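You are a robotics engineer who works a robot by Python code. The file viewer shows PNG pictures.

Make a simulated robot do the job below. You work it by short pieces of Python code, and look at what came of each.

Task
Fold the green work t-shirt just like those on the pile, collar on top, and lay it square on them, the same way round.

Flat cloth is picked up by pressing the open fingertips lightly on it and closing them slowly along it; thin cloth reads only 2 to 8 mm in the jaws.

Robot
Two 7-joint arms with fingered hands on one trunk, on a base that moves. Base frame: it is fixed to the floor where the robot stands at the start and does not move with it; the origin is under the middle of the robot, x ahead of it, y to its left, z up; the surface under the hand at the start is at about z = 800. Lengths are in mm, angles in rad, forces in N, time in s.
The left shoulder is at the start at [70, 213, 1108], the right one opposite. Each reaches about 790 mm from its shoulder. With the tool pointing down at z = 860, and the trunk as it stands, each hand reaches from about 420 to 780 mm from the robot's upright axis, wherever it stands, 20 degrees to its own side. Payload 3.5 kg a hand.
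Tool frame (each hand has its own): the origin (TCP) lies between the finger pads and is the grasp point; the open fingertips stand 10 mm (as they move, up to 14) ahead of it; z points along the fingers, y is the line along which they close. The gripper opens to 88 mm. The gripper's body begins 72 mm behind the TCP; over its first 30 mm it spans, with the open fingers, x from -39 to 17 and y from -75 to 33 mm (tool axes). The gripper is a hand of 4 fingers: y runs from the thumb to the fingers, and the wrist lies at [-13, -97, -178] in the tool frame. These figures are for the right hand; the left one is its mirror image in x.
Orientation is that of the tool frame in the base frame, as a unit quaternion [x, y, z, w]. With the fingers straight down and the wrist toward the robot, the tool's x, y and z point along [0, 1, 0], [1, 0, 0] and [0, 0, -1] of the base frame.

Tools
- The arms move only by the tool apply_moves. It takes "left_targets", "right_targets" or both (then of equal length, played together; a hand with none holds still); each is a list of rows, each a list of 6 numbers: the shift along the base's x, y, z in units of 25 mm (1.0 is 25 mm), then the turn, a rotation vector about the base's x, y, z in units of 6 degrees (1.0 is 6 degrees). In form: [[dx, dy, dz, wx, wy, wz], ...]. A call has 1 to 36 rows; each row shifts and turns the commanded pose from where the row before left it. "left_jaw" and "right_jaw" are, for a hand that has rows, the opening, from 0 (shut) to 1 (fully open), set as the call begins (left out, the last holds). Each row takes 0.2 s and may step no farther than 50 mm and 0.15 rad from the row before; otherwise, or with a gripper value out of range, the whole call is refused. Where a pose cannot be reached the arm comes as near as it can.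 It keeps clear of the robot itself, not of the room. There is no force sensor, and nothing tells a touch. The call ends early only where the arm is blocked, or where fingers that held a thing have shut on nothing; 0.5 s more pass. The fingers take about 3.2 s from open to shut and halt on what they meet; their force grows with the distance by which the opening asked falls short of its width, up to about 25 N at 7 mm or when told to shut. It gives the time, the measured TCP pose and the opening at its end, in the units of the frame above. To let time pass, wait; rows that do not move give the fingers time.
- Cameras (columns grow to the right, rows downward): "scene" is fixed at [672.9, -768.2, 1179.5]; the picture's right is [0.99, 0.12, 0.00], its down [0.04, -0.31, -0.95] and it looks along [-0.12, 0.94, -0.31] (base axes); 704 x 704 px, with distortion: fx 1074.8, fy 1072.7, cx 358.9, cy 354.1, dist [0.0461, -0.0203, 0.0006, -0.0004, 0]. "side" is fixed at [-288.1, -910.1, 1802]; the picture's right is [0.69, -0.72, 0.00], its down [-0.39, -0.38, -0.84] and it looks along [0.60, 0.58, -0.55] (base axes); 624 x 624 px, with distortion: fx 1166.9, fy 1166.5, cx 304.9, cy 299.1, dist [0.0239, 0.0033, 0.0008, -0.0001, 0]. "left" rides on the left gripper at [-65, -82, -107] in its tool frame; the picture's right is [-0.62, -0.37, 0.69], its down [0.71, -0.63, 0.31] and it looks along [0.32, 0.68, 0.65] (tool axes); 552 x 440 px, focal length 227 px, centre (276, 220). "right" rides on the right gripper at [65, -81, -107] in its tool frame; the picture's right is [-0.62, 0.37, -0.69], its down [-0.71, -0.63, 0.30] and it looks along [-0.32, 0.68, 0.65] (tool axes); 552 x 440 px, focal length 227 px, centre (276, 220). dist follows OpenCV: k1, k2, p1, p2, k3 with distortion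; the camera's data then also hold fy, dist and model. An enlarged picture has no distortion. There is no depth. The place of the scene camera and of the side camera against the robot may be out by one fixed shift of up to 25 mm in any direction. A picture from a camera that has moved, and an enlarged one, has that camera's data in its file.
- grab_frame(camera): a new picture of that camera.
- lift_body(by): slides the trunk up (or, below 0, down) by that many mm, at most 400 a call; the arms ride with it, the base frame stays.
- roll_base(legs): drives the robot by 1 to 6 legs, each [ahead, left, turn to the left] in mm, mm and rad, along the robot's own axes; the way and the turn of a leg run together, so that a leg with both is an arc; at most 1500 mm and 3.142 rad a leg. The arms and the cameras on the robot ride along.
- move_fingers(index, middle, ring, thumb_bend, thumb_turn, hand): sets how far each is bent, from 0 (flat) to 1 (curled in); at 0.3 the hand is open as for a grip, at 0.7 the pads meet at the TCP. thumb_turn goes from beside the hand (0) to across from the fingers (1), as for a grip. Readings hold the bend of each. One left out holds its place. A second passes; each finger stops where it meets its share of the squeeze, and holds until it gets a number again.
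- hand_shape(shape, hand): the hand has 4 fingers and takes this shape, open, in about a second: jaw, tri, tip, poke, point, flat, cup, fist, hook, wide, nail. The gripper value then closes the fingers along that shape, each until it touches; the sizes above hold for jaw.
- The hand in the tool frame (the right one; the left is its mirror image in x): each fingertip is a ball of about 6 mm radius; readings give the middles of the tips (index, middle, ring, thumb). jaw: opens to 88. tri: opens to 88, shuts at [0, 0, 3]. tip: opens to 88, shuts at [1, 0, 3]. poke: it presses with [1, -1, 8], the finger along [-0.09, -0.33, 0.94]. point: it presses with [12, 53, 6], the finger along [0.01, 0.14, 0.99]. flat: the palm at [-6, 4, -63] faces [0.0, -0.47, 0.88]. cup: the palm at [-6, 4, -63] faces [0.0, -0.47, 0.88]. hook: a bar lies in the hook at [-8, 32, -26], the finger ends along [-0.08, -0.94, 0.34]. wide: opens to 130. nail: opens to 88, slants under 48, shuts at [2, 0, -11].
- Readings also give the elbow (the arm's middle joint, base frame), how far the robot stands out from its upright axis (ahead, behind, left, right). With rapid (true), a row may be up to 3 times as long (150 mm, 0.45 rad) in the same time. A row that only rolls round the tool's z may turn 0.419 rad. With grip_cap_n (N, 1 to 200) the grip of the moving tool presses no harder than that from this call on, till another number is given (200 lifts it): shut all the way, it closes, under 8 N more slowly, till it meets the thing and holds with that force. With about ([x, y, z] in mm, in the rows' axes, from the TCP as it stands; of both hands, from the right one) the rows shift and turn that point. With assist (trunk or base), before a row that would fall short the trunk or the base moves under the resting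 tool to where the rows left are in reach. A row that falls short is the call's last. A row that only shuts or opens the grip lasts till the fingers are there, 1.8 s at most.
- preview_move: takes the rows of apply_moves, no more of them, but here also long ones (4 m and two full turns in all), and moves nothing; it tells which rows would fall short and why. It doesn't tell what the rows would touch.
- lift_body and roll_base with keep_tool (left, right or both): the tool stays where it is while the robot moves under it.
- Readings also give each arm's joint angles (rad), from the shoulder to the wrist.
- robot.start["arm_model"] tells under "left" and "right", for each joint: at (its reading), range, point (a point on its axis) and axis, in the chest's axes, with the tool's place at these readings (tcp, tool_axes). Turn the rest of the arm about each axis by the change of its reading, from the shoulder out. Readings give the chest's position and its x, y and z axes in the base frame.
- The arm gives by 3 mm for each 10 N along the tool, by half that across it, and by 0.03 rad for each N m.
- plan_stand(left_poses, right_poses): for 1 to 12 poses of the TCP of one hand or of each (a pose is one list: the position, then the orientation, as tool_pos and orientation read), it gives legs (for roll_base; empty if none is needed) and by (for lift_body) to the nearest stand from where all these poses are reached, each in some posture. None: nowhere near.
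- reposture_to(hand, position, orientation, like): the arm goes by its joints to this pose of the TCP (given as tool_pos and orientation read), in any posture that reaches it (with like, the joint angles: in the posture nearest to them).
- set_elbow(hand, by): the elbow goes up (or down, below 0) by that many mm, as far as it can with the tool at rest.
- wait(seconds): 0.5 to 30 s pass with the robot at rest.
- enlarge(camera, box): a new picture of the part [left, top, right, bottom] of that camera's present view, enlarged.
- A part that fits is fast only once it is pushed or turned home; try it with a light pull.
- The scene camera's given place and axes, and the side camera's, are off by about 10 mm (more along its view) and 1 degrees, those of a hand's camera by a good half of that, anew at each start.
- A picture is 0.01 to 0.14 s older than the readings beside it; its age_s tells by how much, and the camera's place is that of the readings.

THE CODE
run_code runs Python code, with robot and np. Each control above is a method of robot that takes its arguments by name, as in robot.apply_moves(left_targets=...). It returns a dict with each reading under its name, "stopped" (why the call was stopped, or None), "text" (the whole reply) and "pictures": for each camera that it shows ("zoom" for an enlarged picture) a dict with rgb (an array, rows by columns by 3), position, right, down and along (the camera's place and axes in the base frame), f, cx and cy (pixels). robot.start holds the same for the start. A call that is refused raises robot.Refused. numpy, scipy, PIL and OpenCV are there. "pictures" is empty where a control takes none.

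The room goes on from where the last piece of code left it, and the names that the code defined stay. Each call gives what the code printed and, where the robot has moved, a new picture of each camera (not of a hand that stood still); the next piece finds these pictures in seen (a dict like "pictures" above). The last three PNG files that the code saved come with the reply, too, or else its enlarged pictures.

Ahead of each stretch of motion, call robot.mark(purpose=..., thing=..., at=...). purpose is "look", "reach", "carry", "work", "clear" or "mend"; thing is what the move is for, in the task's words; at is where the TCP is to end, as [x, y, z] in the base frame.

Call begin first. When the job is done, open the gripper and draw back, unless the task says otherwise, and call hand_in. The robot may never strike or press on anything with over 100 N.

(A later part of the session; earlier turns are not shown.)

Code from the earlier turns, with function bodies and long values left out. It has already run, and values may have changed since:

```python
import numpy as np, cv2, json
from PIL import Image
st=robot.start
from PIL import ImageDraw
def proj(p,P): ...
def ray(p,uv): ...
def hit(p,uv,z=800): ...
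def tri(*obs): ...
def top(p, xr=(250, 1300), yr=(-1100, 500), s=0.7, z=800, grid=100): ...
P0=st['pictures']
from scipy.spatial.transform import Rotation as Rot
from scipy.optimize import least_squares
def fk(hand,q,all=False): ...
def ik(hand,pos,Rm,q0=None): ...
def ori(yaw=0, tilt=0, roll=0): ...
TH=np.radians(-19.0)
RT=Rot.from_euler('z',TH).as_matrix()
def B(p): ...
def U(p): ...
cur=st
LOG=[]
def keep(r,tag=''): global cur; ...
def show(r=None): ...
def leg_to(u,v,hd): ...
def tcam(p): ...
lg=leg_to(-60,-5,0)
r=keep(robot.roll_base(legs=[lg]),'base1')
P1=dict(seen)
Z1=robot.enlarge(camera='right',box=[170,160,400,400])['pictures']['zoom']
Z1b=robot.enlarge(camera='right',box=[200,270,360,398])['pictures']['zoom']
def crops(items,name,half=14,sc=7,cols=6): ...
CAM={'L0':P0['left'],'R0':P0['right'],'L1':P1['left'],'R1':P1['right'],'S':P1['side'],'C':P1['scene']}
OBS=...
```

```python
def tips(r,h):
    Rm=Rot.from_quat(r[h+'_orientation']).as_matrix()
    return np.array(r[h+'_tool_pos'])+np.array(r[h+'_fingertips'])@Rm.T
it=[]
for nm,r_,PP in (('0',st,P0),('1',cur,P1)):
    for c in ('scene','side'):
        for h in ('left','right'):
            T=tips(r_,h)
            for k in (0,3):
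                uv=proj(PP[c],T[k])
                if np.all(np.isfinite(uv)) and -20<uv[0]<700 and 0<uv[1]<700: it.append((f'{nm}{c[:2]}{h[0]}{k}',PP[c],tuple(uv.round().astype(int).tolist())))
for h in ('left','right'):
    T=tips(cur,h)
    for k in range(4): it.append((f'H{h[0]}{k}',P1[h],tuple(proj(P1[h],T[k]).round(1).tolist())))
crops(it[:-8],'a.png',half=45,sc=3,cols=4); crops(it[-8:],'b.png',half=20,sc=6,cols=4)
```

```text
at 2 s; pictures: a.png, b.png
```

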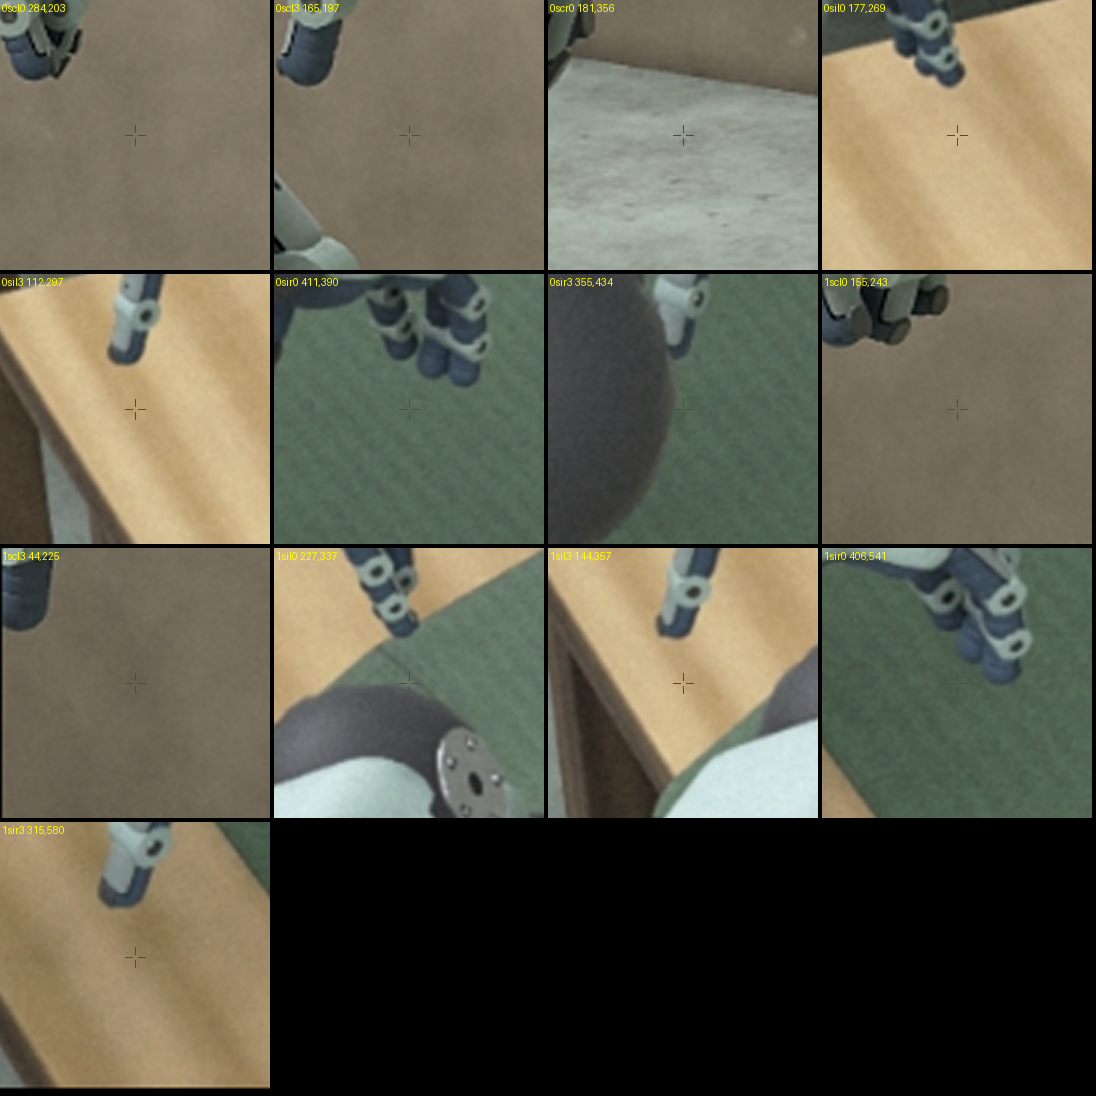

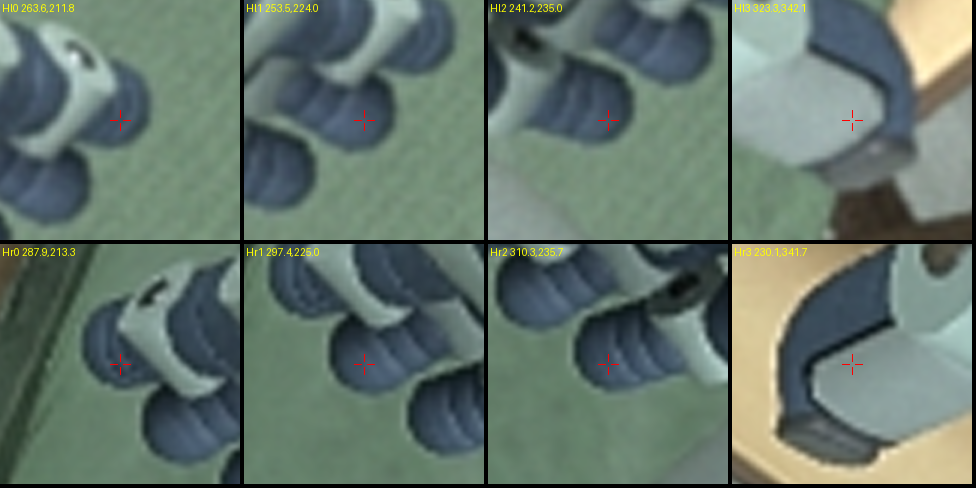

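```python
OBS=[('hemN','R0',(193.6,422)),('hemN','R1',(188.5,232.8)),('hemF','R1',(291.3,121.8)),('hemF','L1',(335.5,5.2)),
('apF','R0',(267.8,108)),('apF','L0',(330.5,37.3)),('apF','S',(562.3,322.8)),('apF','L1',(242.3,140.5)),
('slF','R0',(280.8,113.8)),('slF','L0',(330.8,22.3)),('slF','S',(596,322)),('slF','L1',(241.8,127.3)),
('apN','L0',(433.8,190)),('apN','L1',(323.6,255)),('apN','C',(250,500.5)),
('slN','L0',(471.3,208.8)),('slN','L1',(346.8,267.5)),('slN','C',(187.3,495.5)),
('tipN','L0',(392,313.3)),('tipN','L1',(316.5,369.2)),('tipN','C',(192,422.5)),
('colN','L0',(267.8,198)),('colN','C',(575.8,410.5)),('colN','S',(279.5,282.8)),('colF','L0',(261.3,154.5)),('colF','S',(365,259.3)),
('tabN','L0',(217.5,346.3)),('tabN','C',(391,314.5)),('tabN','S',(61,260)),('tabF','L0',(214.7,139)),('tabF','S',(448,166)),
('tipF','S',(585,264)),('shN','L0',(298.7,235.3)),('shN','C',(412,409.5)),('pcL','R0',(346.5,329.3)),('pcR','R0',(376.3,377)),('pcL','Z1',(320.5,42))]
CAM['Z1']=Z1
r1=cur
FO=[('C',tips(st,'left')[0],(250.3,178)),('C',tips(st,'left')[3],(131,173.3)),('C',tips(st,'right')[2],(120,329)),
('S',tips(st,'left')[0],(174.7,248)),('S',tips(st,'left')[3],(108.7,278)),('S',tips(st,'right')[2],(429.3,377.7)),('S',tips(st,'right')[0],(408,368.7)),('S',tips(st,'right')[3],(353.3,413)),
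('C',tips(r1,'left')[0],(116,216)),('C',tips(r1,'left')[3],(6.3,200)),('S',tips(r1,'left')[0],(224.7,317.3)),('S',tips(r1,'left')[3],(141.7,337.3)),('S',tips(r1,'right')[2],(420.7,535.7)),('S',tips(r1,'right')[3],(310.7,558))]
GRP={'L0':'left','L1':'left','R0':'right','R1':'right','Z1':'right','S':'side','C':'scene'}
POSE={'L0':'L0','L1':'L1','R0':'R0','R1':'R1','Z1':'R1'}
def adj(p,c,w=None):
    # c: shift and turn in the camera's own axes; w: in base axes
    A=np.stack([p['right'],p['down'],p['along']],1).astype(float); q=dict(p)
    pos=np.asarray(p['position'])+A@c[:3]; A=A@Rot.from_rotvec(c[3:]).as_matrix()
    if w is not None: pos=pos+w[:3]; A=Rot.from_rotvec(w[3:]).as_matrix()@A
    q['position']=pos;q['right'],q['down'],q['along']=A.T; return q
ONT={'hemN':3,'hemF':3,'apF':4,'apN':4,'slF':7,'slN':7,'tipN':5,'tipF':5,'colN':4,'colF':4,'shN':4,'tabN':0,'tabF':0}
def BA(zt_prior=(800,15)):
    names=sorted({o[0] for o in OBS}); G=['left','right','side','scene']; PS=sorted(set(POSE.values()))
    X0=[hit(CAM[[o for o in OBS if o[0]==n][0][1]],[o for o in OBS if o[0]==n][0][2],805) for n in names]
    def un(x):
        g={k:x[6*i:6*i+6] for i,k in enumerate(G)}; o=24
        ps={k:x[o+6*i:o+6*i+6] for i,k in enumerate(PS)}; o+=6*len(PS)
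        X={k:x[o+3*i:o+3*i+3] for i,k in enumerate(names)}
        return g,ps,X,x[-1]
    def f(x):
        g,ps,X,zt=un(x); res=[]
        cams={c:adj(CAM[c],g[GRP[c]],ps.get(POSE.get(c))) for c in CAM}
        for n,c,uv in OBS: res+=list((proj(cams[c],X[n])-uv)/(0.6 if c[0] in 'LR' else 1.2))
        for c,P,uv in FO: res+=list((proj(cams[c],P)-uv)/3.0)
        for k in G: res+=list(g[k]/(np.r_[[4]*3,[.009]*3] if k in('left','right') else np.r_[[18]*3,[.017]*3]))
        for k in PS: res+=list(ps[k]/np.r_[[2]*3,[.004]*3])
        for n in names:
            if n in ONT: res.append((X[n][2]-zt-ONT[n])/2)
        res.append((X['pcL'][2]-X['pcR'][2])/2); res.append((zt-zt_prior[0])/zt_prior[1])
        return np.array(res)
    x0=np.r_[np.zeros(24+6*len(PS)),np.ravel(X0),800]
    s=least_squares(f,x0,x_scale='jac'); return un(s.x),s
(CG,CP,XP,ZT),sol=BA()
print('zt',ZT,'cost',sol.cost,len(sol.fun),'sd',np.sqrt(np.linalg.inv(sol.jac.T@sol.jac)[-1,-1]))
for k in CG: print(k,CG[k][:3].round(1),np.degrees(CG[k][3:]).round(2))
for k in XP: print(k,U(XP[k]).round(1))
print(np.abs(sol.fun).round(1)[:2*len(OBS)+2*len(FO)])
def cal(p,name): return tcam(adj(p,CG[name]))
```

```text
zt 794.7177228181881 cost 13.581382214449922 165 sd 2.5558406621600835
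left [ 2.2  2.  -2.1] [-0.18  0.24  0.07]
right [1.4 2.3 1.1] [-0.31  0.33  0.23]
side [4.8 9.  6.1] [-0.64 -0.1   0.01]
scene [14.2 16.2  0.7] [-0.23  0.83  0.27]
apF [1010.6  134.8  798.1]
apN [510.1 135.1 798.2]
colF [838.3 420.1 799.5]
colN [687.8 424.  798.5]
hemF [1004.2 -283.1  798.3]
hemN [ 512.8 -283.2  797.9]
pcL [ 818.8 -413.5  834.9]
pcR [ 834.4 -557.8  834.9]
shN [551.1 359.7 799.8]
slF [1056.7  113.9  800.8]
slN [465.6 115.3 801.4]
tabF [1141.9  647.5  794.5]
tabN [403.7 649.  796. ]
tipF [1144.5  250.2  799.7]
tipN [380.8 248.8 798.4]
[0.1 0.  0.1 0.1 0.3 0.2 0.  0.3 0.4 0.3 1.  0.3 0.5 0.7 0.5 2.  0.3 0.3
 0.5 0.5 0.1 0.7 0.3 1.2 0.4 0.1 0.4 0.2 0.8 0.6 0.1 0.1 0.5 0.  0.2 0.1
 0.3 0.4 0.2 0.1 0.5 0.3 0.4 0.2 0.3 0.1 0.7 0.  0.5 0.3 0.4 0.8 0.2 0.
 0.1 0.6 0.2 0.2 0.6 0.1 0.2 0.6 0.  0.  0.6 0.4 0.5 0.1 0.1 0.  0.  0.
 0.2 0.1 0.1 0.3 0.2 0.1 0.3 0.7 0.1 0.1 0.1 0.6 0.  0.2 0.3 0.3 0.3 0.1
 0.3 0.2 0.3 0.3 0.1 0.2 0.2 0.5 0.2 0.1 0.3 0. ]
at 2 s; pictures: none, as the robot has not moved
```

```python
def calp(c): return tcam(adj(CAM[c],CG[GRP[c]],CP.get(POSE.get(c))))
a=top(calp('Z1'),xr=(420,880),yr=(-720,-300),s=1.6,z=837,grid=50)
b=top(calp('R0'),xr=(420,880),yr=(-720,-300),s=1.6,z=837,grid=50)
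M=Image.new('RGB',(a.width*2,a.height));M.paste(a,(0,0));M.paste(b,(a.width,0));M.save('a.png')
top(calp('S'),xr=(350,1200),yr=(-420,700),s=1,z=798,grid=100).save('b.png')
zc=calp('Z1')
for nm,uv,z in (('bottom near left',(316/2,518/2),801),('bottom near right',(686/2,794/2),803),('bottom far left',(540/2,62/2),799),('top near left',(384/2,512/2),837),('top near right',(757/2,792/2),837),('top far left',(588/2,42/2),835)):
    print(nm,hit(zc,uv,z).round())
```

```text
bottom near left [ 464. -388.  801.]
bottom near right [ 477. -659.  803.]
bottom far left [ 791. -356.  799.]
top near left [ 469. -396.  837.]
top near right [ 488. -671.  837.]
top far left [ 797. -363.  835.]
at 2 s; pictures: a.png, b.png
```

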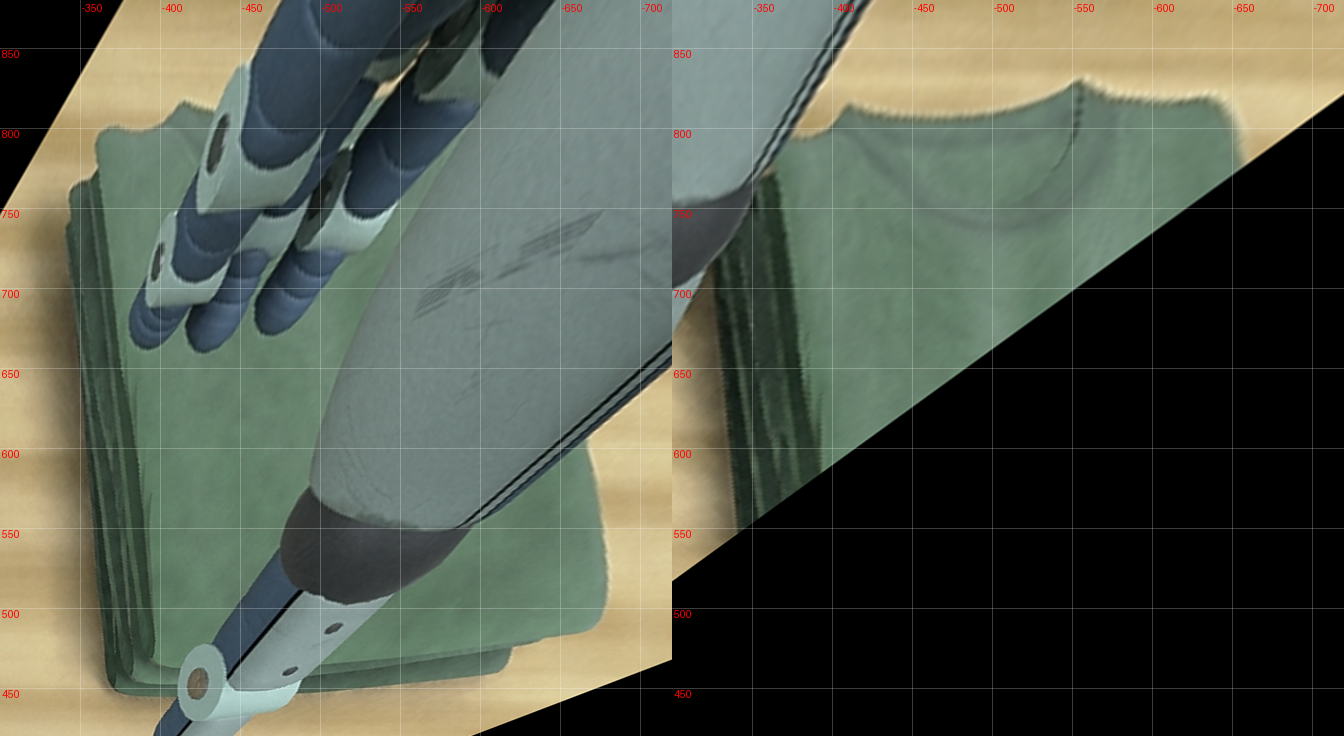

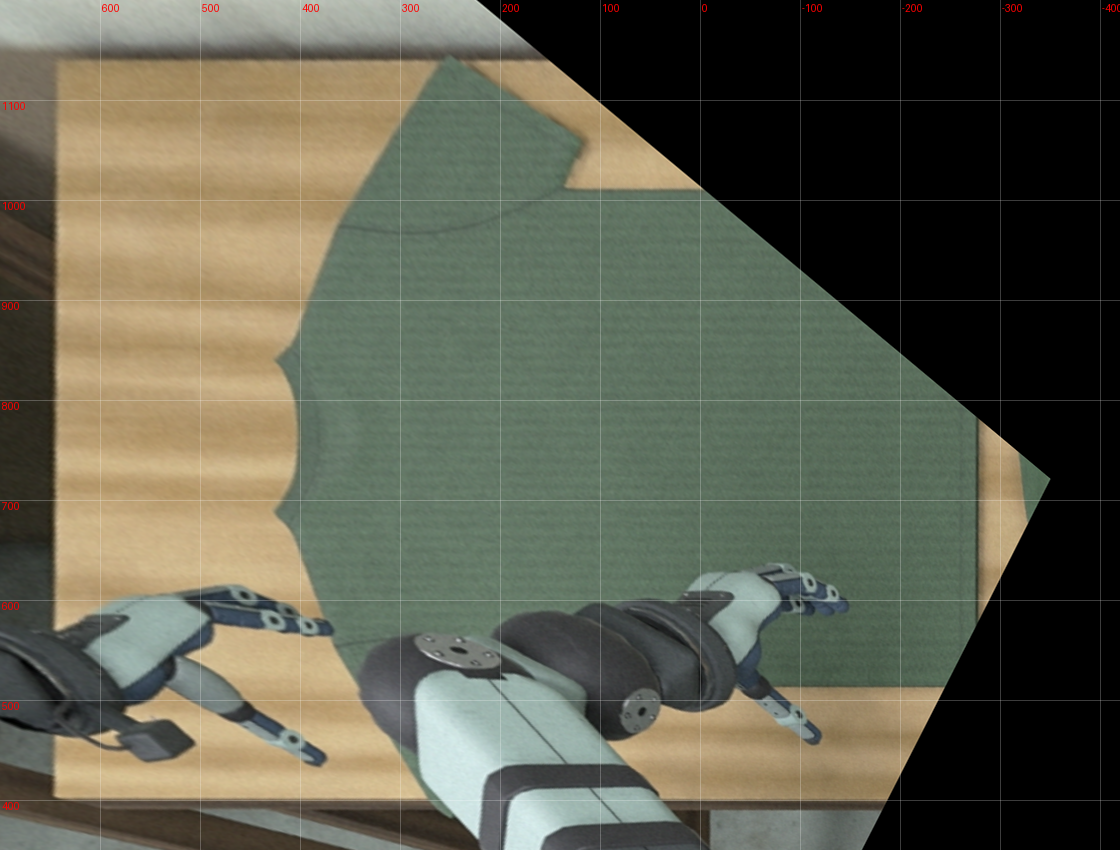

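```python
from scipy.spatial.transform import Slerp
from scipy.interpolate import PchipInterpolator, CubicSpline
CMD={}
def meas(h,r=None):
    r=r or cur
    return U(r[h+'_tool_pos']),RT.T@Rot.from_quat(r[h+'_orientation']).as_matrix()
def sync(hands=('left','right')):
    for h in hands: CMD[h]=meas(h)
def rows_of(h,poses):
    p,Rm=CMD[h]; out=[]
    for q,Q in poses:
        out.append(np.r_[B(np.asarray(q,float)-p)/25,B(Rot.from_matrix(Q@Rm.T).as_rotvec())/np.radians(6)].tolist()); p,Rm=np.asarray(q,float),Q
    return out
def path(h,wps,n,ease=True):
    # smooth way through waypoints [(pos,R)], n rows
    pts=[CMD[h]]+[(np.asarray(a,float),b if b is not None else CMD[h][1]) for a,b in wps]
    P=np.array([a for a,b in pts]); Rs=Rot.from_matrix([b for a,b in pts])
    d=[np.linalg.norm(P[i+1]-P[i])+150*(Rs[i+1]*Rs[i].inv()).magnitude()+1e-3 for i in range(len(P)-1)]
    s=np.r_[0,np.cumsum(d)];s/=s[-1]
    t=np.arange(1,n+1)/n
    if ease: t=0.45*t+0.55*(t*t*(3-2*t))
    t=np.clip(t,0,1)
    pp=PchipInterpolator(s,P)(t); rr=Slerp(s,Rs)(t).as_matrix()
    return list(zip(pp,rr))
def play(L=None,R=None,lj=None,rj=None,preview=False,tag='',**kw):
    a={}
    if L is not None: a['left_targets']=rows_of('left',L)
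    if R is not None: a['right_targets']=rows_of('right',R)
    if preview:
        r=robot.preview_move(**a); print(r['text']); return r
    if lj is not None: a['left_jaw']=lj
    if rj is not None: a['right_jaw']=rj
    r=keep(robot.apply_moves(**a,**kw),tag)
    if L is not None: CMD['left']=(np.asarray(L[-1][0],float),L[-1][1])
    if R is not None: CMD['right']=(np.asarray(R[-1][0],float),R[-1][1])
    if r['stopped']: print('STOPPED',r['text'])
    return r
def err():
    for h in ('left','right'):
        p,Rm=meas(h); T=np.array([U(t) for t in tips(cur,h)])
        print(' ',h,'pos',p.round(1),'off',(p-CMD[h][0]).round(1),'rot',np.degrees(Rot.from_matrix(Rm@CMD[h][1].T).as_rotvec()).round(2),'w',cur[h+'_gripper_width'],'tipz',(T[:,2]-6).round(1),'bend',cur[h+'_bend'])
sync()
Lp=path('left',[((447,232,826),ori())],10); Rp=path('right',[((553,-248,826),ori())],10)
play(Lp,Rp,preview=True)
```

```text
every row is in reach
left fingertips at the last pose, as now bent (base frame): [[540.0, 55.0, 825.0], [546.0, 67.0, 824.0], [550.0, 81.0, 827.0], [448.0, 91.0, 826.0]]
right fingertips at the last pose, as now bent (base frame): [[488.0, -424.0, 826.0], [484.0, -438.0, 825.0], [479.0, -451.0, 828.0], [392.0, -397.0, 827.0]]
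at 2 s; pictures: scene, side
```

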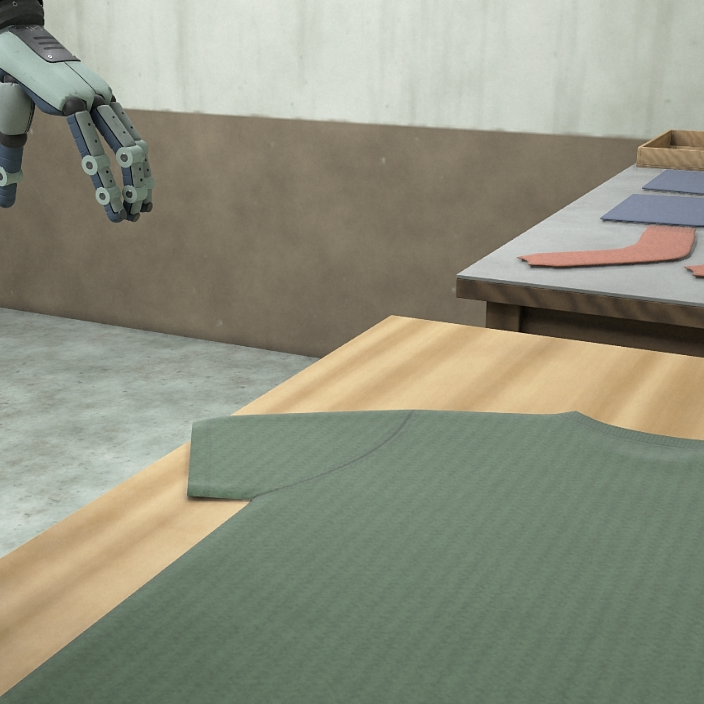

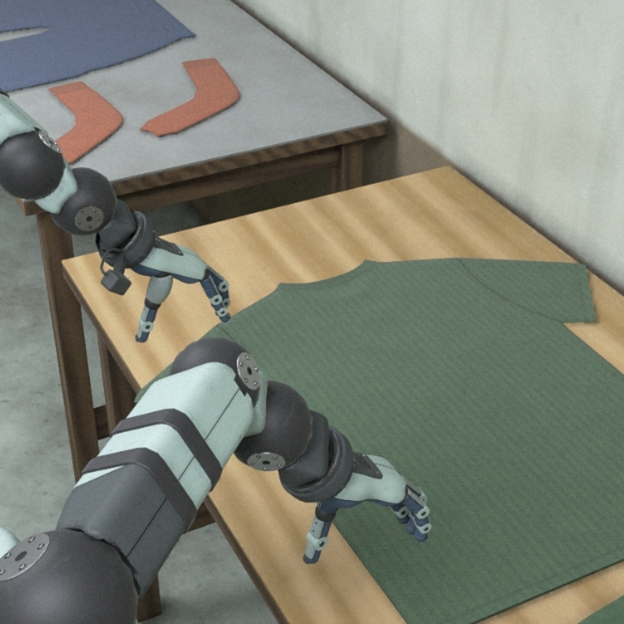

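```python
robot.mark(purpose='reach',thing='near sleeve and hem corner of the green work t-shirt',at=B([447,232,810]).tolist())
r=play(Lp,Rp,lj=0.6,rj=0.6,tag='above1'); show(); err(); print(cur['left_fingertips'],cur['right_fingertips']); print(r['pictures'].keys())
```

```text
t 4.7 stopped None base uv [-62.  -4.] hd -0.3 chest z 1107.3 out [670.0, 260.0, 470.0, 450.0]
  left [444.1 232.1 826.9] zdir [ 0.002 -0.001 -1.   ] ydir [ 1.    -0.002  0.002] w 53.8 q [2.185, 0.7, 0.499, 2.051, 0.531, 0.45, -0.466]
  right [ 550.1 -248.5  827.9] zdir [ 0.    -0.003 -1.   ] ydir [1.    0.001 0.   ] w 53.9 q [1.932, 0.625, 0.775, 1.55, 0.604, 0.215, -0.658]
  left pos [444.1 232.1 826.9] off [-2.9  0.1  0.9] rot [-0.07 -0.09 -0.12] w 53.8 tipz [816.4 817.4 820.2 817. ] bend [0.46, 0.46, 0.46, 0.45, 0.99]
  right pos [ 550.1 -248.5  827.9] off [-2.9 -0.5  1.9] rot [-0.16 -0.03  0.04] w 53.9 tipz [817.5 819.7 821.8 818.9] bend [0.46, 0.46, 0.46, 0.45, 0.99]
[[-5.2, 32.2, 4.6], [9.4, 33.0, 3.5], [22.4, 32.3, 0.7], [-0.4, -31.8, 3.8]] [[5.1, 32.1, 4.4], [-9.0, 33.1, 2.2], [-22.9, 33.6, 0.2], [0.1, -33.2, 3.0]]
dict_keys([])
at 5 s; pictures: scene, right, left, side
```

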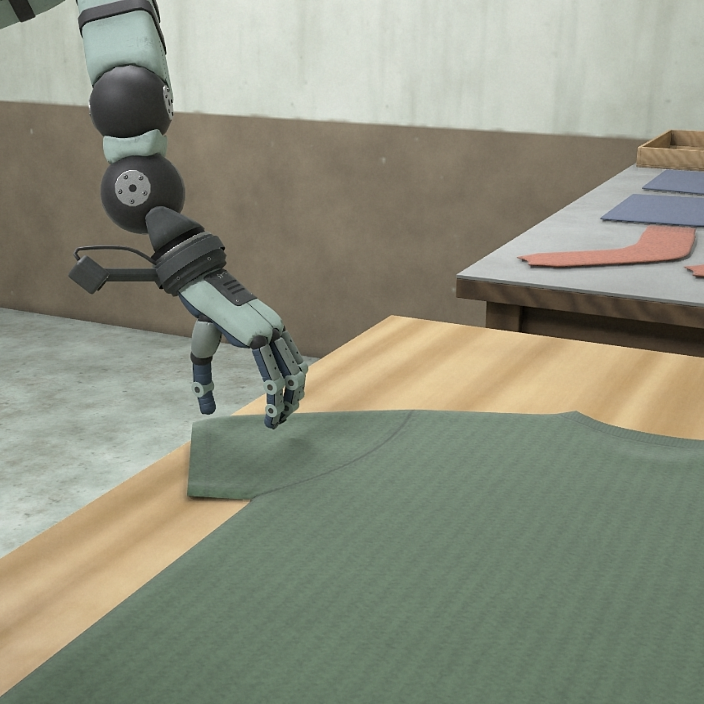

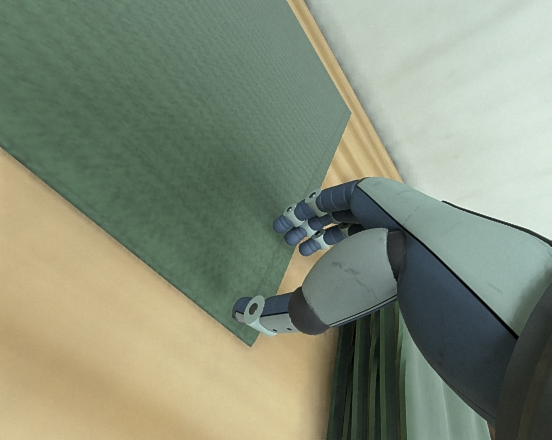

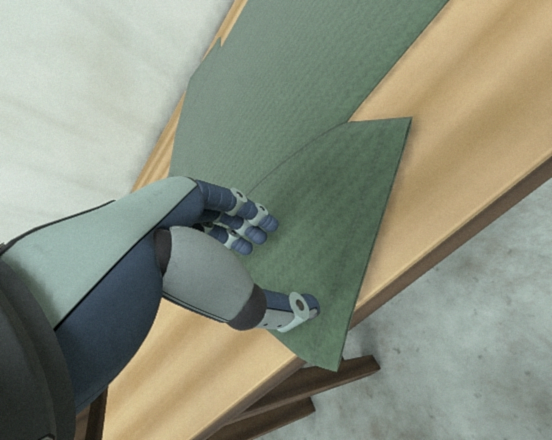

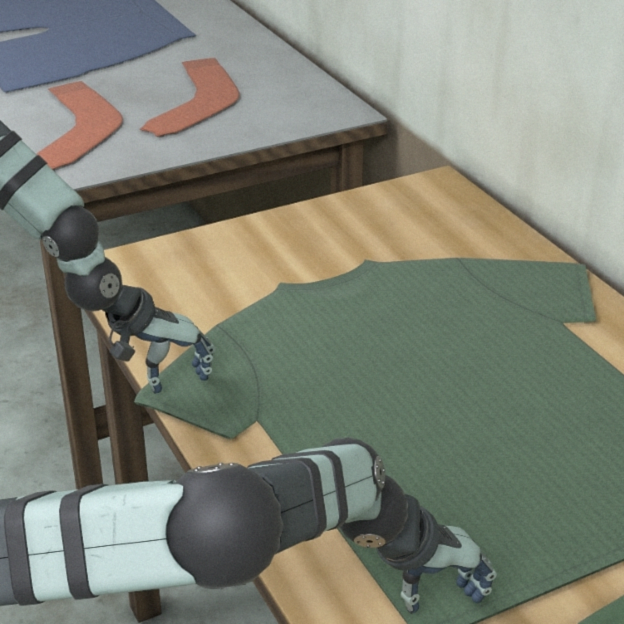

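```python
P2=dict(seen); CAM['L2']=P2['left'];CAM['R2']=P2['right'];GRP['L2']='left';GRP['R2']='right';POSE['L2']='L2';POSE['R2']='R2'
new=[('hemN','R2',(251.5,347.5)),('hemF','R2',(351,113)),('slN','L2',(412,117)),('apN','L2',(348,122.5)),('tipN','L2',(337,372.5)),('tipN','S',(135,401)),('slN','S',(235,438.5)),('apN','S',(257,422))]
crops([(a+' '+c,CAM[c] if c!='S' else P2['side'],uv) for a,c,uv in new],'a.png',cols=4)
OBS+=new
(CG,CP,XP,ZT),sol=BA()
print('zt',ZT,'cost',sol.cost,'sd',np.sqrt(np.linalg.inv(sol.jac.T@sol.jac)[-1,-1]))
for k in CG: print(k,CG[k][:3].round(1),np.degrees(CG[k][3:]).round(2))
for k in CP: print(k,CP[k][:3].round(1),np.degrees(CP[k][3:]).round(2))
for k in XP: print(k,U(XP[k]).round(1))
def topt(p,h,xr,yr,s,z=798,grid=20):
    im=top(p,xr,yr,s,z,grid); d=ImageDraw.Draw(im)
    for t in tips(cur,h):
        t=U(t); x=(yr[1]-t[1])*s;y=(xr[1]-t[0])*s; d.ellipse([x-6*s,y-6*s,x+6*s,y+6*s],outline='red')
    return im
def side_by(ims,name):
    M=Image.new('RGB',(sum(i.width for i in ims),max(i.height for i in ims)));x=0
    for i in ims: M.paste(i,(x,0));x+=i.width
    M.save(name)
side_by([topt(cal(P2['left'],'left'),'left',(360,560),(100,320),2.5),topt(cal(P2['right'],'right'),'right',(470,670),(-380,-160),2.5)],'b.png')
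```

```text
zt 796.369099237561 cost 18.21019065624927 sd 2.140125041815685
left [ 1.8 -2.1 -2.1] [-0.32  0.26  0.  ]
right [0.5 2.  0.7] [-0.32  0.53  0.24]
side [1.4 8.7 3.7] [-0.65  0.04 -0.03]
scene [14.5 16.2  0.8] [-0.21  0.83  0.15]
L0 [-1.7 -0.4  0.6] [-0.02  0.03  0.07]
L1 [ 0.3 -0.7 -0.5] [ 0.05  0.05 -0.08]
L2 [ 1.  -0.2  0.1] [-0.02 -0.    0.04]
R0 [-0.3 -0.3  0.1] [0.01 0.04 0.03]
R1 [-0.8 -1.   0.5] [-0.12 -0.02 -0.09]
R2 [ 0.9  0.7 -0.8] [ 0.04 -0.04 -0.04]
apF [1011.   133.3  799.6]
apN [512.4 132.7 800.2]
colF [838.2 417.4 801.4]
colN [688.5 421.5 800.3]
hemF [1005.5 -283.3  799.8]
hemN [ 512.1 -283.4  800.1]
pcL [ 815.8 -412.7  838.6]
pcR [ 831.7 -556.9  838.6]
shN [552.6 357.  801.6]
slF [1057.3  112.5  802.2]
slN [468.1 112.6 802.8]
tabF [1142.3  645.5  795.8]
tabN [404.7 646.6 797.3]
tipF [1144.8  248.1  801.4]
tipN [383.1 246.1 800.1]
at 5 s; pictures: a.png, b.png
```

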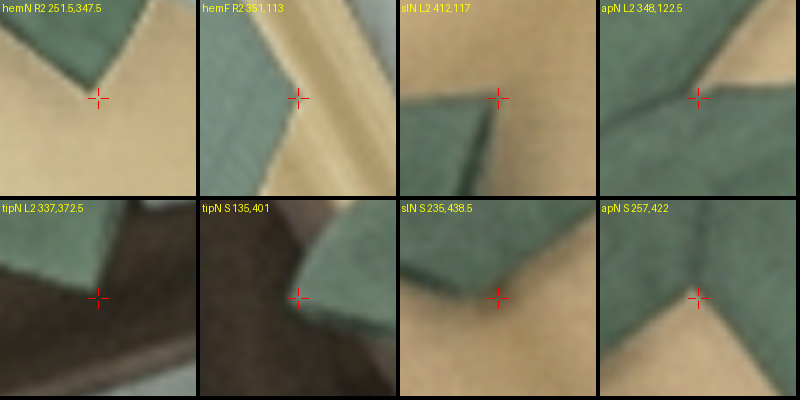

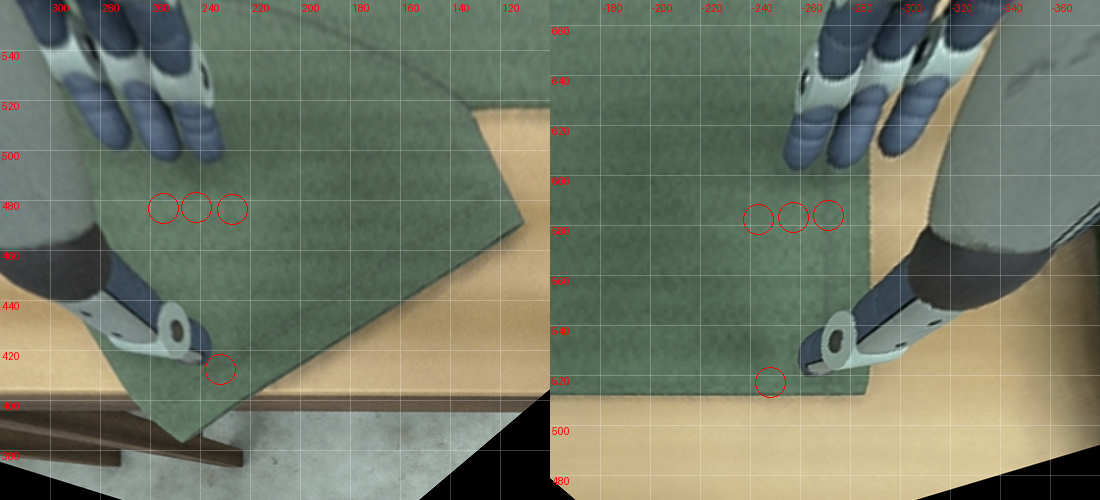

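```python
r=play(path('left',[((452,232,809),None)],4),path('right',[((560,-249,807),None)],4),tag='down'); err()
r=play(path('left',[((452,232,806),None)],1),path('right',[((560,-249,804),None)],1),tag='down'); err()
```

```text
left pos [449.5 232.6 810.4] off [-2.5  0.6  1.4] rot [-0.07 -0.09 -0.12] w 53.8 tipz [799.9 801.2 803.7 800.5] bend [0.46, 0.46, 0.46, 0.45, 0.99]
  right pos [ 557.3 -249.1  809.1] off [-2.7 -0.1  2.1] rot [-0.16 -0.03  0.04] w 53.8 tipz [798.7 800.5 803.  800.1] bend [0.46, 0.46, 0.46, 0.45, 0.99]
  left pos [449.4 232.2 809.8] off [-2.6  0.2  3.8] rot [-0.11 -0.35 -0.12] w 53.7 tipz [799.4 800.8 803.3 799.8] bend [0.46, 0.46, 0.46, 0.45, 0.99]
  right pos [ 557.3 -248.9  808.6] off [-2.7  0.1  4.6] rot [-0.13 -0.19  0.04] w 53.8 tipz [798.3 800.  802.6 799.5] bend [0.46, 0.46, 0.46, 0.45, 0.99]
at 7 s; pictures: scene, right, left, side
```

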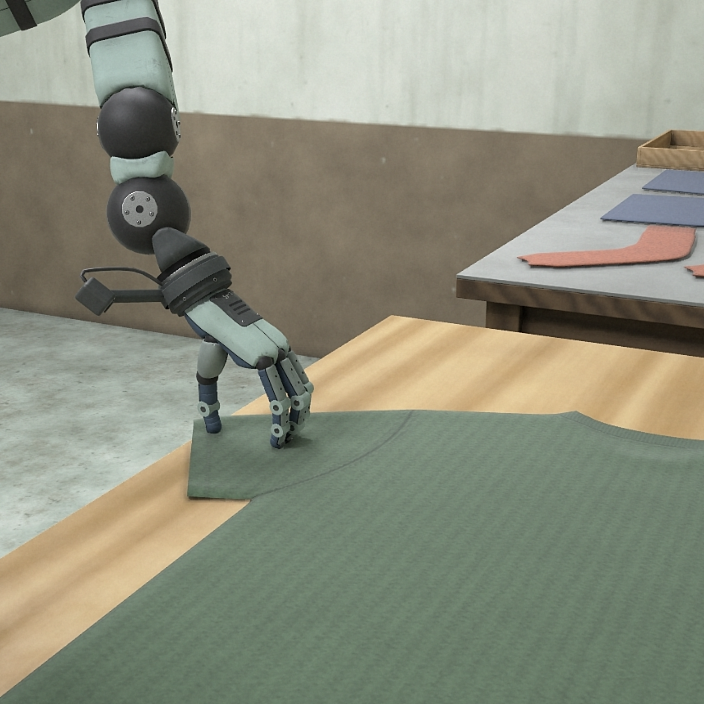

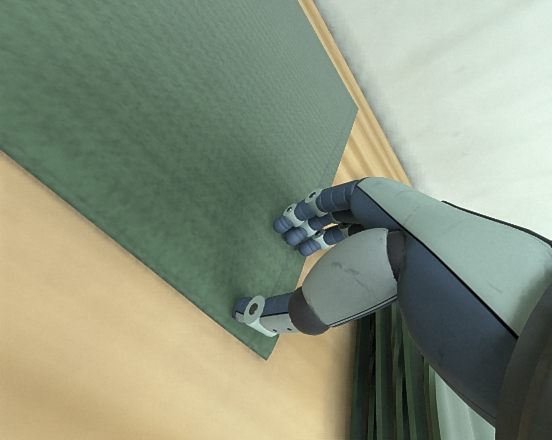

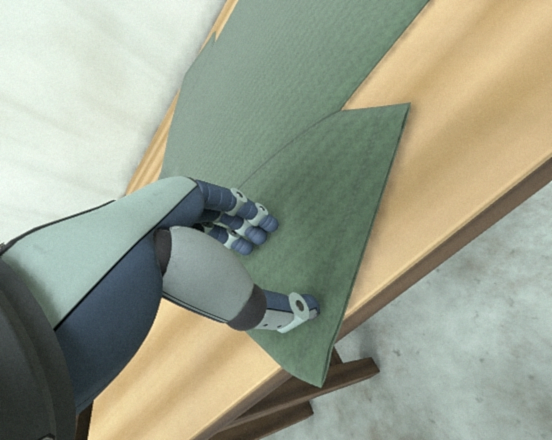

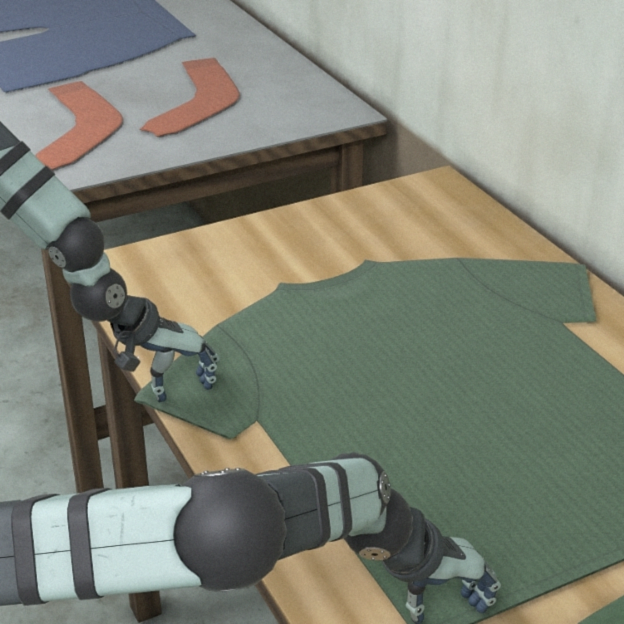

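```python
def hold(h,n): return [CMD[h]]*n
r=play(hold('left',4),hold('right',4),lj=0,rj=0,tag='close'); err(); print(r['text'])
robot.enlarge(camera='scene',box=[150,350,370,520]); robot.enlarge(camera='right',box=[190,190,370,370]); robot.enlarge(camera='left',box=[200,190,400,390])
```

```text
left pos [449.3 231.8 810. ] off [-2.7 -0.2  4. ] rot [-0.13 -0.19 -0.22] w 0.0 tipz [800.7 801.6 803.8 801.1] bend [0.7, 0.71, 0.72, 0.68, 1.0]
  right pos [ 557.5 -247.9  809.3] off [-2.5  1.1  5.3] rot [-0.07 -0.09  0.04] w 0.0 tipz [799.6 799.9 803.2 798.7] bend [0.7, 0.71, 0.72, 0.7, 1.0]
clock: 10.1
left_tool_pos: [500.3, 72.9, 810.0]
left_orientation: [0.815, 0.579, 0.0, 0.002]
left_gripper_width: 0.0
left_shape: jaw
left_bend: [0.7, 0.71, 0.72, 0.68, 1.0]
left_fingertips: [[-5.0, 1.0, 3.3], [8.5, 2.0, 2.4], [23.2, -1.3, 0.1], [0.6, -9.9, 2.9]]
left_joint angles: [2.121, 0.681, 0.497, 2.004, 0.483, 0.466, -0.489]
left_elbow: [337.0, 287.1, 1210.0]
right_tool_pos: [446.4, -415.9, 809.3]
right_orientation: [0.814, 0.581, 0.0, 0.001]
right_gripper_width: 0.0
right_shape: jaw
right_bend: [0.7, 0.71, 0.72, 0.7, 1.0]
right_fingertips: [[5.3, 2.9, 3.7], [-9.9, 2.8, 3.4], [-22.2, -1.8, 0.1], [-0.3, -8.9, 4.6]]
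right_joint angles: [1.874, 0.593, 0.766, 1.484, 0.555, 0.211, -0.672]
right_elbow: [125.2, -432.0, 1163.9]
left joints allow a turn about the tool's z of: [4.014, -4.014]
right joints allow a turn about the tool's z of: [1.222, -1.571]
trunk travel left (down, up): [-671.0, 169.0]
robot x, y, heading: [-60.2, 16.3, -0.337]
stands out: [660.0, 260.0, 470.0, 440.0]
chest position: [-58.0, 13.3, 1107.6]
chest axes: [[0.9456, -0.3255, -0.0018], [0.3255, 0.9456, -0.0002], [0.0018, -0.0004, 1.0]]
at 10 s; pictures: scene, right, left, side, 020_zoom.png, 021_zoom.png, 022_zoom.png
```

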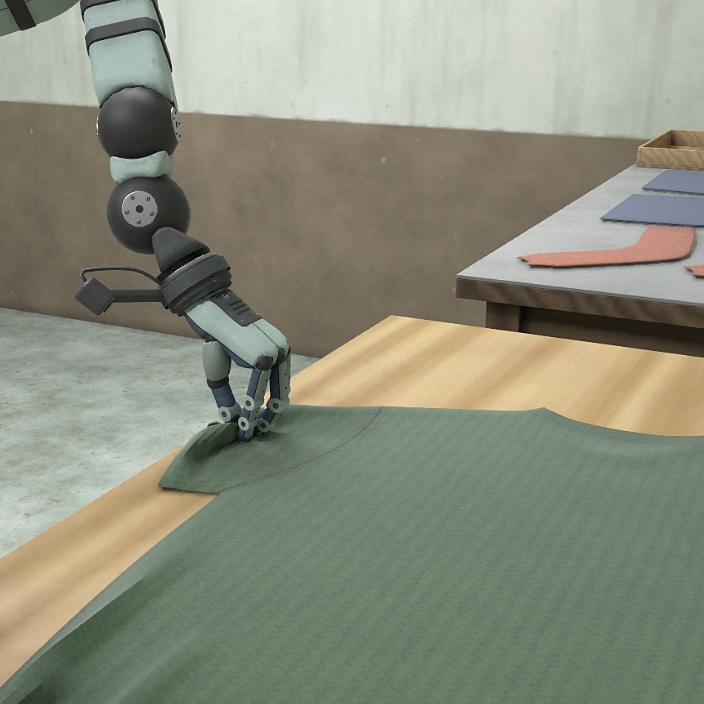

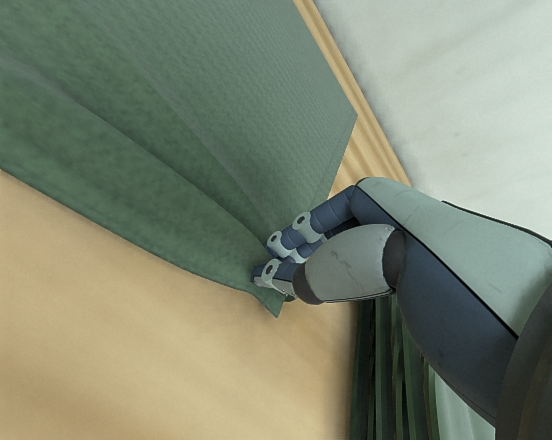

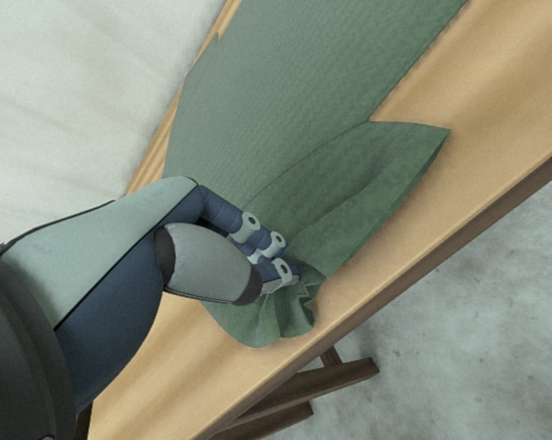

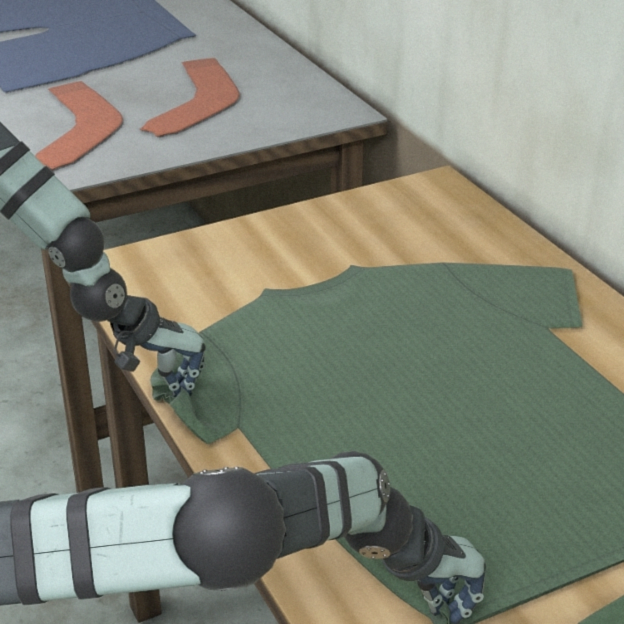

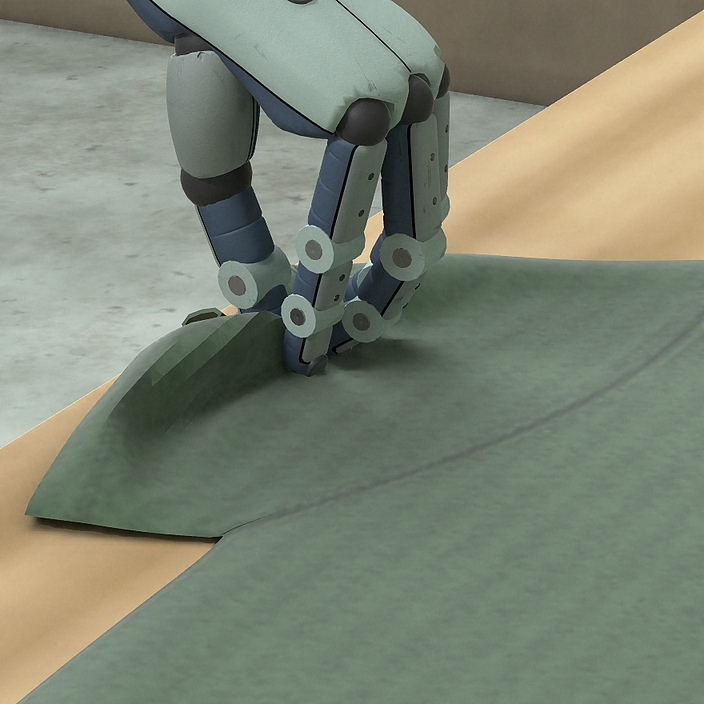

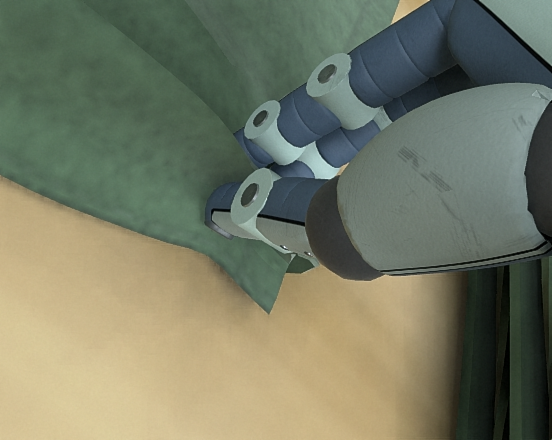

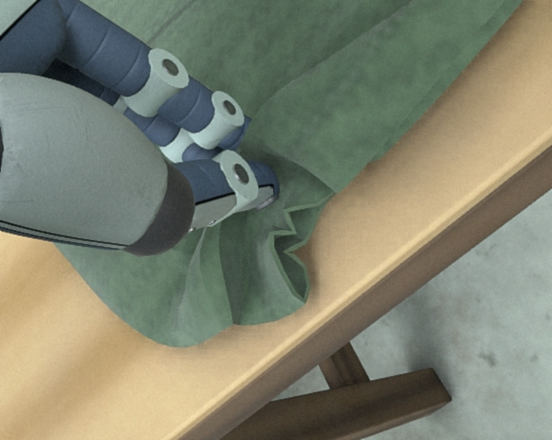

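```python
robot.mark(purpose='work',thing='green work t-shirt: pull it within reach',at=B([330,232,850]).tolist())
r=play(path('left',[((442,232,828),None),((412,232,842),None)],5),path('right',[((550,-249,824),None),((520,-249,832),None)],5),tag='lift1'); err()
robot.enlarge(camera='scene',box=[80,320,330,530]); robot.enlarge(camera='right',box=[190,190,370,370]); robot.enlarge(camera='left',box=[200,190,400,390])
```

```text
left pos [409.6 232.1 843.3] off [-2.4  0.1  1.3] rot [-0.07 -0.09 -0.12] w 0.0 tipz [834.4 834.9 837.2 834.4] bend [0.7, 0.71, 0.72, 0.68, 1.0]
  right pos [ 516.2 -248.1  834.2] off [-3.8  0.9  2.2] rot [-0.16 -0.03  0.04] w 0.0 tipz [824.5 823.7 828.2 823.6] bend [0.69, 0.7, 0.72, 0.7, 1.0]
at 13 s; pictures: scene, right, left, side, 025_zoom.png, 026_zoom.png, 027_zoom.png
```

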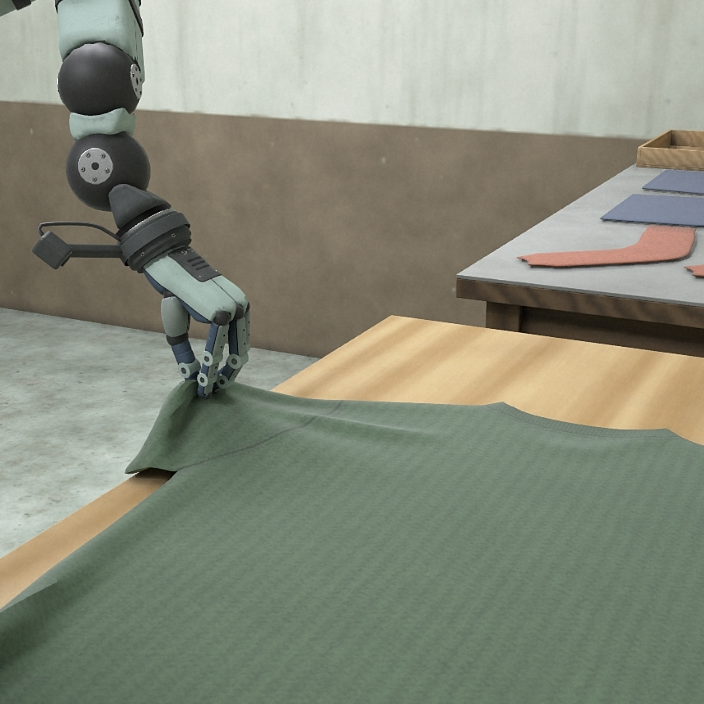

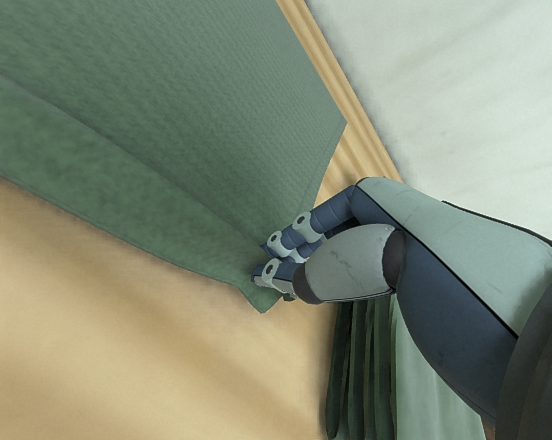

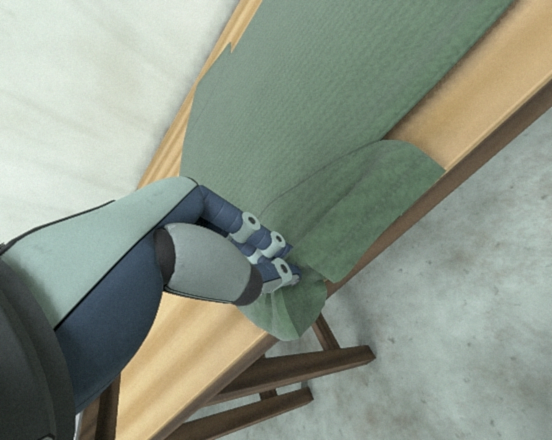

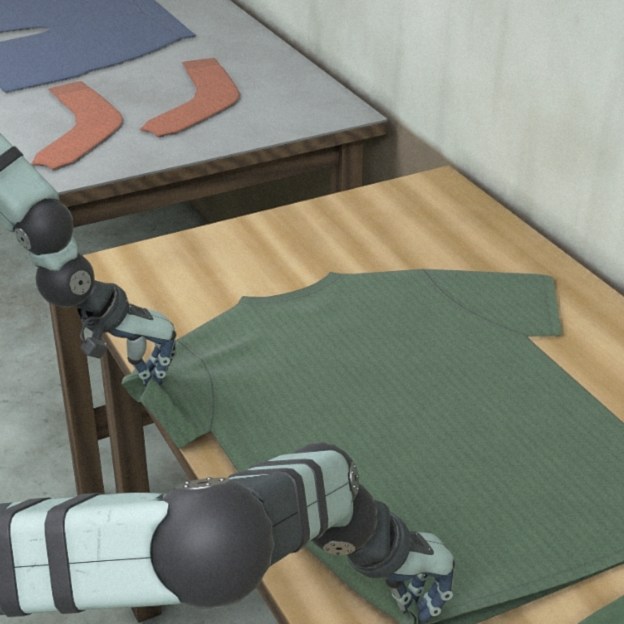

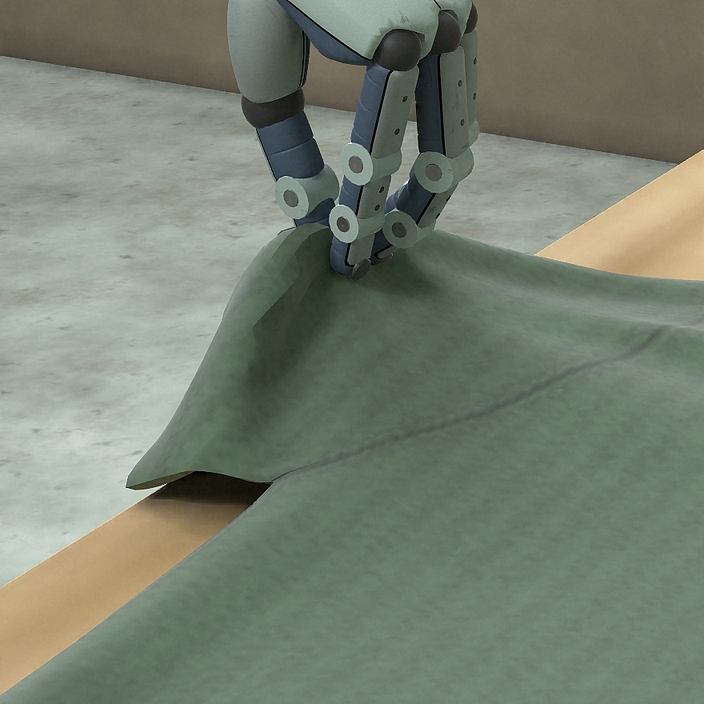

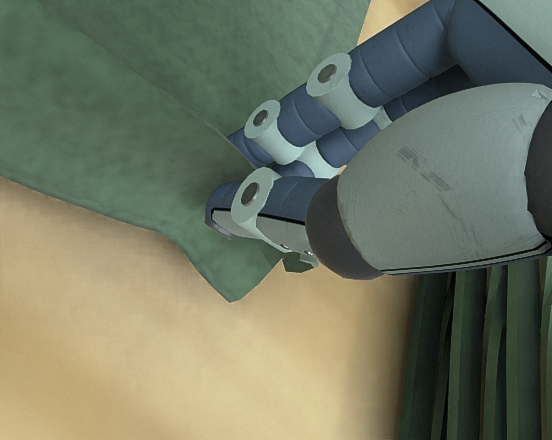

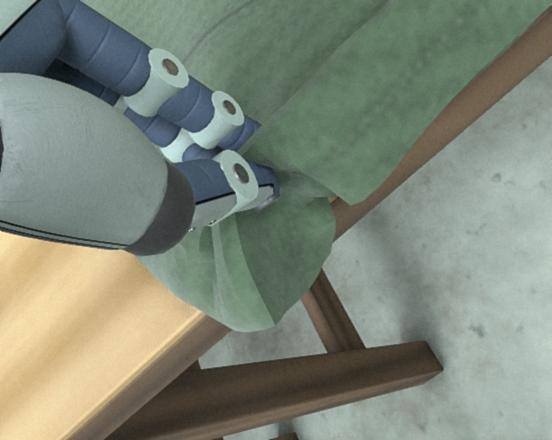

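```python
top(cal(seen['side'],'side'),xr=(300,1150),yr=(-420,600),s=1,z=800,grid=50).save('a.png')
Lp=path('left',[((292,232,858),None)],7);Rp=path('right',[((400,-249,838),None)],7)
play(Lp,Rp,preview=True)
```

```text
left hand would fall short: row 5, 6, 7 (row 5: joint 4 at its end (1 is at the shoulder); short by 11.0 mm and 0.0 rad; the last pose is in reach with the trunk moved by 100.0 mm; with assist the robot looks for a place from which the rows are in reach)
left fingertips at the last pose, as now bent (base frame): [[349.0, 120.0, 856.0], [354.0, 134.0, 856.0], [355.0, 148.0, 859.0], [339.0, 129.0, 856.0]]
right fingertips at the last pose, as now bent (base frame): [[299.0, -360.0, 836.0], [295.0, -375.0, 836.0], [286.0, -385.0, 840.0], [286.0, -361.0, 836.0]]
at 13 s; pictures: scene, side, a.png
```

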